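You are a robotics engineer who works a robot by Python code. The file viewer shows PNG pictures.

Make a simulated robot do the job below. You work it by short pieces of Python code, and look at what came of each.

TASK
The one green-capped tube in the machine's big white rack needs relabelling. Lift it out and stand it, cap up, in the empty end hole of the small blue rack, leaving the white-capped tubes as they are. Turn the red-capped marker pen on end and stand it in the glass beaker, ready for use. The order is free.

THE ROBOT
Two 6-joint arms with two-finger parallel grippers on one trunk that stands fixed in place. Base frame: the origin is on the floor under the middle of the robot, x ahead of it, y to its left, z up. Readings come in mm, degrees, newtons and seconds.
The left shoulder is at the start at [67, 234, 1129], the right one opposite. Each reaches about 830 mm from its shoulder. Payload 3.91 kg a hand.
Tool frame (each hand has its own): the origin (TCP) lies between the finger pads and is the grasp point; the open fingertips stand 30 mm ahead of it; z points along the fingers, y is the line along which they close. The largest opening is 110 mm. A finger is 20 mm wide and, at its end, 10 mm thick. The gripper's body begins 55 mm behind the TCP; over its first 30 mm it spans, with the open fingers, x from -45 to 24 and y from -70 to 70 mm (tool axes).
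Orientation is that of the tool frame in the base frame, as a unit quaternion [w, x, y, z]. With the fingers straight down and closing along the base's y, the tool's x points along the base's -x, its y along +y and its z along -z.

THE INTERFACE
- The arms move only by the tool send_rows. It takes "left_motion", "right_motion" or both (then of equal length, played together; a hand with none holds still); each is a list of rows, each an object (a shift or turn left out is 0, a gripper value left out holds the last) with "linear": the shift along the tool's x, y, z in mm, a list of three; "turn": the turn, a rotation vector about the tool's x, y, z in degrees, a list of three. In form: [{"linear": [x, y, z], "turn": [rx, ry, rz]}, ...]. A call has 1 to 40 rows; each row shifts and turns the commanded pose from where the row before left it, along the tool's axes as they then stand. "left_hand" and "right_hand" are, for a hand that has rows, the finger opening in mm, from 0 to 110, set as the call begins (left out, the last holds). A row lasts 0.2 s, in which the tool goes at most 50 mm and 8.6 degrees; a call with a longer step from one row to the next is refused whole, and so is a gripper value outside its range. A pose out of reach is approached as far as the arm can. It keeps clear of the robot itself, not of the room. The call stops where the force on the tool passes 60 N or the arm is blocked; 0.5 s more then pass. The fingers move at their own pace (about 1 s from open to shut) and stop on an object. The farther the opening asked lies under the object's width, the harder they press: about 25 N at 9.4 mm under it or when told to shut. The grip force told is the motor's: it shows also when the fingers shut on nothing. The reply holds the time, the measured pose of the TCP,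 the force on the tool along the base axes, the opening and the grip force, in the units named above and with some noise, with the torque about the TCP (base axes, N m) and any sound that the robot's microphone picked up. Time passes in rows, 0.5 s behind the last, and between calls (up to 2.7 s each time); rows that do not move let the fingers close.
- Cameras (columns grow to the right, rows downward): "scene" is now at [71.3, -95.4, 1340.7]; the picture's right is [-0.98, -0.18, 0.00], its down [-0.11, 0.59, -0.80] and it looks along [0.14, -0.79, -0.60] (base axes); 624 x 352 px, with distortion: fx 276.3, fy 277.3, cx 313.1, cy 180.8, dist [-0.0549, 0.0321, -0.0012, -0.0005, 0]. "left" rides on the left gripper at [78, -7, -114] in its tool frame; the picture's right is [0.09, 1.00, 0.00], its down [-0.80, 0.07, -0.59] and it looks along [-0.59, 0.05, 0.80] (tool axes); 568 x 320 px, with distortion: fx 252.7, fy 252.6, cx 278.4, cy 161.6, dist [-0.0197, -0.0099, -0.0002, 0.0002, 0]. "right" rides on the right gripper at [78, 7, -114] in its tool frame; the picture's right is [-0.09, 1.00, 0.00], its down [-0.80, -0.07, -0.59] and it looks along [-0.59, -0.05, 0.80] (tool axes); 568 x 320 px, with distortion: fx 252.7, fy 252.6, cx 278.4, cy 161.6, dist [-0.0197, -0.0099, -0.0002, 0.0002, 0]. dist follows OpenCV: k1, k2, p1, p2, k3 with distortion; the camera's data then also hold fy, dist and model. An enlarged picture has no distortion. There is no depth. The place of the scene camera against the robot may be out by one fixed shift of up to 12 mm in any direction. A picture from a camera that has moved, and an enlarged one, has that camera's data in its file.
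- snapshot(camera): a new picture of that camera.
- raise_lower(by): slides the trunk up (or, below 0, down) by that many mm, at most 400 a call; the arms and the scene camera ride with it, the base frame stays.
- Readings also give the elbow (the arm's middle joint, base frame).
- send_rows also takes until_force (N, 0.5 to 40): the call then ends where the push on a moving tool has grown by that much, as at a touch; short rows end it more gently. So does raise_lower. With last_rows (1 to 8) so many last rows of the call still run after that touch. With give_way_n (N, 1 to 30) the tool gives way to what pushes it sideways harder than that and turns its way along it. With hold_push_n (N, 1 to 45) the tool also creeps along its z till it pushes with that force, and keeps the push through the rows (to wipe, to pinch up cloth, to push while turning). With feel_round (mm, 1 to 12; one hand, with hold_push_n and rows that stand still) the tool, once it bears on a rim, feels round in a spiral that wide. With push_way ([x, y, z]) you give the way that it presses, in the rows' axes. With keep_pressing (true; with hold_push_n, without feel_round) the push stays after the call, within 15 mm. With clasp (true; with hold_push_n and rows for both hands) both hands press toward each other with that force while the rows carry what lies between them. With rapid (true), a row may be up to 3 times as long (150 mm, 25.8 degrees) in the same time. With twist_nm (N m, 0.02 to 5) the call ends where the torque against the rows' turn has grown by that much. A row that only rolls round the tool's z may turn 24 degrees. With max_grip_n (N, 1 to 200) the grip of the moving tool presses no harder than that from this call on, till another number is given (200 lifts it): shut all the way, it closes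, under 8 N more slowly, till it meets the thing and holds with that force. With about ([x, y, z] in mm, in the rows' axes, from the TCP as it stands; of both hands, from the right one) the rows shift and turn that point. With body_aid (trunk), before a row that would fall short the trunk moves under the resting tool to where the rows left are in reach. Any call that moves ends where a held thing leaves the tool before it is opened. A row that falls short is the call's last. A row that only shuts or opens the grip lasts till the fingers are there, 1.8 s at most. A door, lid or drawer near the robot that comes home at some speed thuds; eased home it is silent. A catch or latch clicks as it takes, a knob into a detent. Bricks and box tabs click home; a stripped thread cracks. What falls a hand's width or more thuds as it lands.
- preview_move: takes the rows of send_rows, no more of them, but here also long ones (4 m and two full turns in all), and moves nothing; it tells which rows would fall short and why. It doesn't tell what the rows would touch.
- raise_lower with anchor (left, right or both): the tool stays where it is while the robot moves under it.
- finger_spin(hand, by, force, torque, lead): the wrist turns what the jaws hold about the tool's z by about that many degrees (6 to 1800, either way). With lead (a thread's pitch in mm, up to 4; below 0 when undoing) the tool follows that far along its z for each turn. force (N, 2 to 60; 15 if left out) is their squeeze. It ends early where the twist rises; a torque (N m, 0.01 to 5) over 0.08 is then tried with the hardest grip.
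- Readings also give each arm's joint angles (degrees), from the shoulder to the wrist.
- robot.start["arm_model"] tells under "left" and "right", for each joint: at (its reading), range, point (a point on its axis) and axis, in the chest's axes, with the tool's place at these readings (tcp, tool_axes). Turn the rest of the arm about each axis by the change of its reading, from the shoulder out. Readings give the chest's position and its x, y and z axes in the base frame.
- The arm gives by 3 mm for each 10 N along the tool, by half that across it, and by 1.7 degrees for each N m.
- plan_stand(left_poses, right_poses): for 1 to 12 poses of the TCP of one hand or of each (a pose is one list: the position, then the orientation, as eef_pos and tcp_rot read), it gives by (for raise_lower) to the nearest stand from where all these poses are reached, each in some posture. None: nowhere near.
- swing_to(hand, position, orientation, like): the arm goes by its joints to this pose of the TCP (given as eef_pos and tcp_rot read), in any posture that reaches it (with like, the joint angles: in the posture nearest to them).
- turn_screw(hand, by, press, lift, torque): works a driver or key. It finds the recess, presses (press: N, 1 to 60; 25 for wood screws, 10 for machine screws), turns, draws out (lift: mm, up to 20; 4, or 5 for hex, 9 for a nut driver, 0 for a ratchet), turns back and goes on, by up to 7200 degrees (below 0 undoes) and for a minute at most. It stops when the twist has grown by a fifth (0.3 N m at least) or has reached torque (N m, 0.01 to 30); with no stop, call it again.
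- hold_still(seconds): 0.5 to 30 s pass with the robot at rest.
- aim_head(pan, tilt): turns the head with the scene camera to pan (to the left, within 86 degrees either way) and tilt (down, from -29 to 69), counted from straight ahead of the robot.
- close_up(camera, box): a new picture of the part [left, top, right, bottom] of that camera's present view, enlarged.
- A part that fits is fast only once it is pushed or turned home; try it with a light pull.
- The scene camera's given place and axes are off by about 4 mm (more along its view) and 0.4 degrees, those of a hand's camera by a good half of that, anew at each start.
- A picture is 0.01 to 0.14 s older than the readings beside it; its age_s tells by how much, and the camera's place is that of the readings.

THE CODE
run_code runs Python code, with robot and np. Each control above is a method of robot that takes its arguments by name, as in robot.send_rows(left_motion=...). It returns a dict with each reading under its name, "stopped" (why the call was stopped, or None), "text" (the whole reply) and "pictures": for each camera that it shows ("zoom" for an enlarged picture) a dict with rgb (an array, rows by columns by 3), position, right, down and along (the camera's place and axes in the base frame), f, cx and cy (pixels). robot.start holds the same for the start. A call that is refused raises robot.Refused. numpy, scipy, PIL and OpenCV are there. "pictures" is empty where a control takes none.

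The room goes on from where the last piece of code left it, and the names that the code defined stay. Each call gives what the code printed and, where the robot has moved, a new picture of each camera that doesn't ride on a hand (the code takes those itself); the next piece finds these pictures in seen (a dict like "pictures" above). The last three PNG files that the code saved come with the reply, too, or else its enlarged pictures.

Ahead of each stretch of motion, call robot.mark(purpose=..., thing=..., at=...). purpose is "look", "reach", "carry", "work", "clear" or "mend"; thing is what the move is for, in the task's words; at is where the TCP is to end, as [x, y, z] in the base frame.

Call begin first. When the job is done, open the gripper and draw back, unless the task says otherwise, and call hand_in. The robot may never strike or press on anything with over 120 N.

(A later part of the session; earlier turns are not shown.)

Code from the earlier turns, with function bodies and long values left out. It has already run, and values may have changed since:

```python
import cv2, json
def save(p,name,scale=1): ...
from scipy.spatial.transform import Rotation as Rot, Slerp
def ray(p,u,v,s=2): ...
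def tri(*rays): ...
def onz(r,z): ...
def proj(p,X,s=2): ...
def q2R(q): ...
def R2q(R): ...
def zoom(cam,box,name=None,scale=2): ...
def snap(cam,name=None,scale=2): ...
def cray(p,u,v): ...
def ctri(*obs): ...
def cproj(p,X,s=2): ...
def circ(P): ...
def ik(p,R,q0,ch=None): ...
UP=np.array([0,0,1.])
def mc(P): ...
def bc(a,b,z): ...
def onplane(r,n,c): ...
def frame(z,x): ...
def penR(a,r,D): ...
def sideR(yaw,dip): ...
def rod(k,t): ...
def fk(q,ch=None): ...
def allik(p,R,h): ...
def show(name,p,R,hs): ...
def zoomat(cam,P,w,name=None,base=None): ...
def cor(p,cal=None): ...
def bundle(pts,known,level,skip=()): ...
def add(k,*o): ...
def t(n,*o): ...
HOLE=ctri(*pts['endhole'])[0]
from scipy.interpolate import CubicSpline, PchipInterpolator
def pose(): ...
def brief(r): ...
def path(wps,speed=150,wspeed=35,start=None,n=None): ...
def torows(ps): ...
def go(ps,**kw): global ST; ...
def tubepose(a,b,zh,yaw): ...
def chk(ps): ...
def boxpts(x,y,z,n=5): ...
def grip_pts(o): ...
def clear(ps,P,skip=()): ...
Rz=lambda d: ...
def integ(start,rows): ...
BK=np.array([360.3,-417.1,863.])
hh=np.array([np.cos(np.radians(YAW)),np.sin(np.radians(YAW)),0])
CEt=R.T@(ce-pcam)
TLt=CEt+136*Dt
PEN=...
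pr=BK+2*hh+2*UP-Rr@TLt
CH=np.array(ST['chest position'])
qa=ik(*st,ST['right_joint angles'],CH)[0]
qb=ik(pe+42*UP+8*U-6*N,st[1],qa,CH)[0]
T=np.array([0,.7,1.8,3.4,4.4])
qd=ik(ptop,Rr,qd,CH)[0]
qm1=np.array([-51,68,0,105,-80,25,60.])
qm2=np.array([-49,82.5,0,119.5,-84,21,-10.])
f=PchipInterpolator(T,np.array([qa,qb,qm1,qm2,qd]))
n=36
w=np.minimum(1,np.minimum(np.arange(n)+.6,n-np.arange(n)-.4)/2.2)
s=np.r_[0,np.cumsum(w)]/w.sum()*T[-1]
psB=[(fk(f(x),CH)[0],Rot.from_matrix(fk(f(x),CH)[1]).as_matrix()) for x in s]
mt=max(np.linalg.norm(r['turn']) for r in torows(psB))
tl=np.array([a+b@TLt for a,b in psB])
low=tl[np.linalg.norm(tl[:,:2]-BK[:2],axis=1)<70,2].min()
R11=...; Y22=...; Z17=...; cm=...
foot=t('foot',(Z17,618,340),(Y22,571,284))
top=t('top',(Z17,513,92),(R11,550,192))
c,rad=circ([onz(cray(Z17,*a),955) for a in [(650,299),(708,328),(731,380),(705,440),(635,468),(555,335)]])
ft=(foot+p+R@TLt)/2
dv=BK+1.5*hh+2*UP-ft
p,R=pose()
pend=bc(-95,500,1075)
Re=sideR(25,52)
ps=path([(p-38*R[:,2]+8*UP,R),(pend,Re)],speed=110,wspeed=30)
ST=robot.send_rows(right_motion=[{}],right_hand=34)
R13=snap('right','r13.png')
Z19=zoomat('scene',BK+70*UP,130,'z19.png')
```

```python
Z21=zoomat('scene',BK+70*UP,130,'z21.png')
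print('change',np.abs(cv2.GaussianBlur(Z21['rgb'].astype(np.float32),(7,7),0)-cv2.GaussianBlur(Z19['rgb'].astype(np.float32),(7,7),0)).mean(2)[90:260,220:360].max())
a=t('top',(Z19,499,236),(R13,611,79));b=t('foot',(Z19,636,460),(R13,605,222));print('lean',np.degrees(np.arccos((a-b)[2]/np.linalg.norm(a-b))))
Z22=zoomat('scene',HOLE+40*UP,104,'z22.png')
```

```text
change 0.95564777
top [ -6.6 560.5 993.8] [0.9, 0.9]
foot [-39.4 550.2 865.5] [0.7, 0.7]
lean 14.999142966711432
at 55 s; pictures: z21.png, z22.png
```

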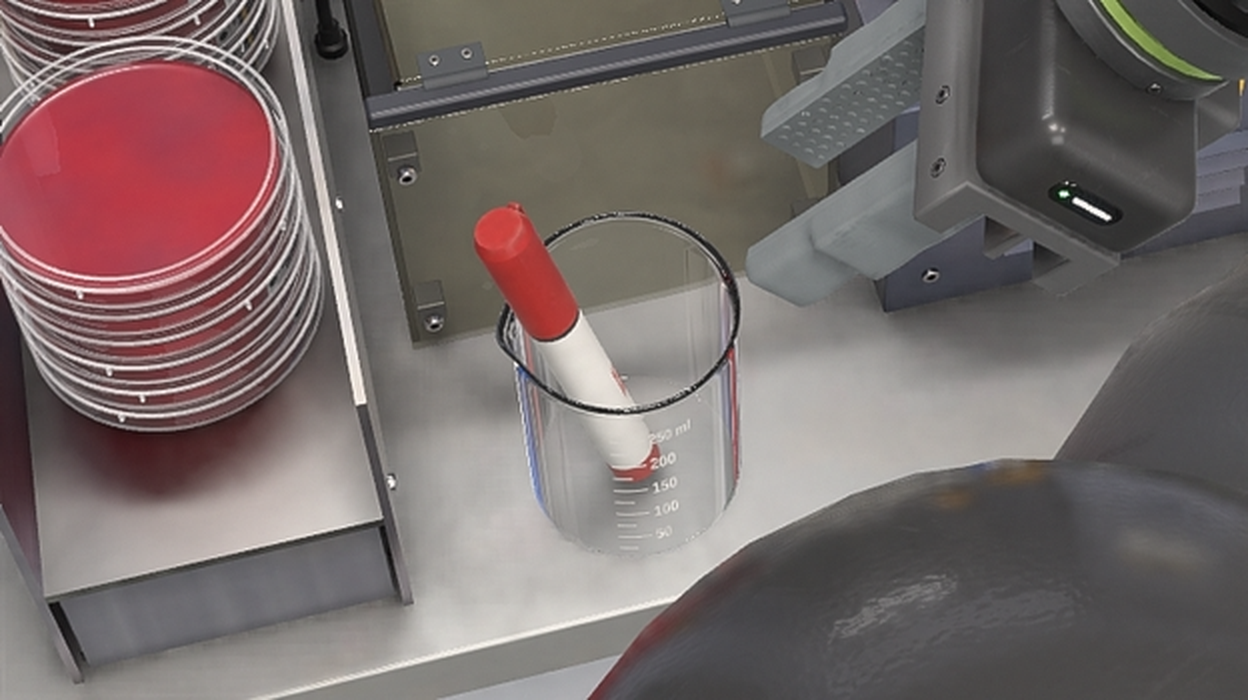

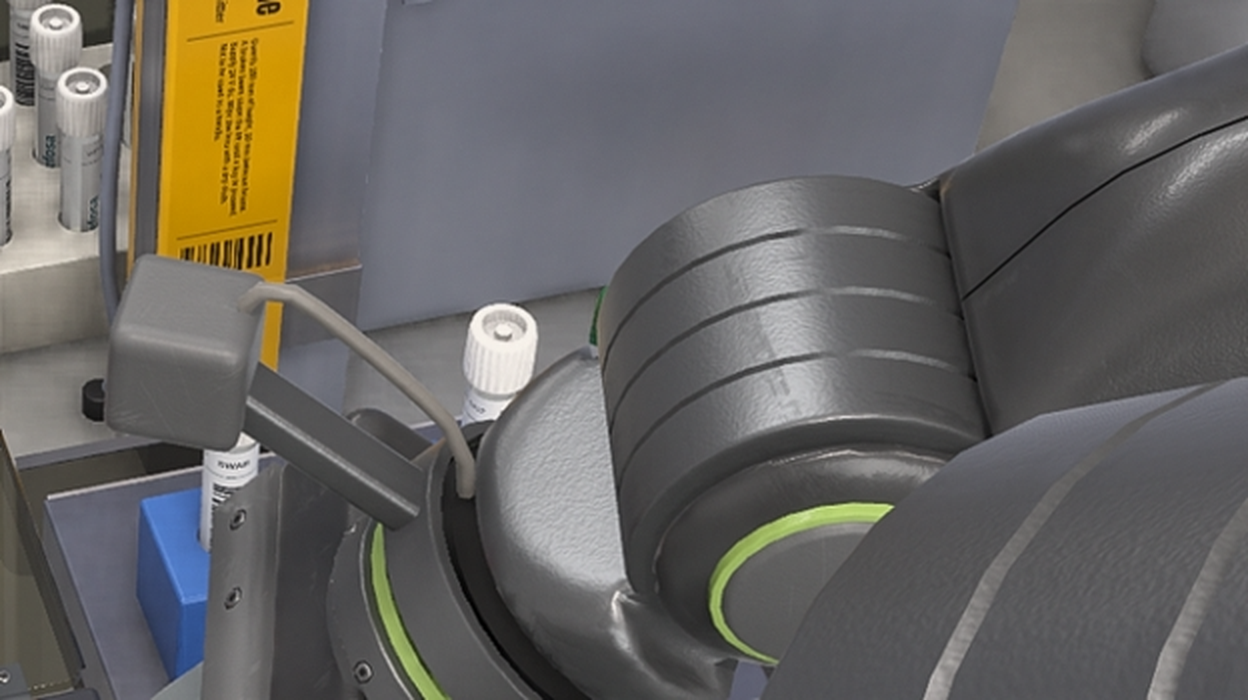

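Request:
hand_in()

```text
Handed in.
```

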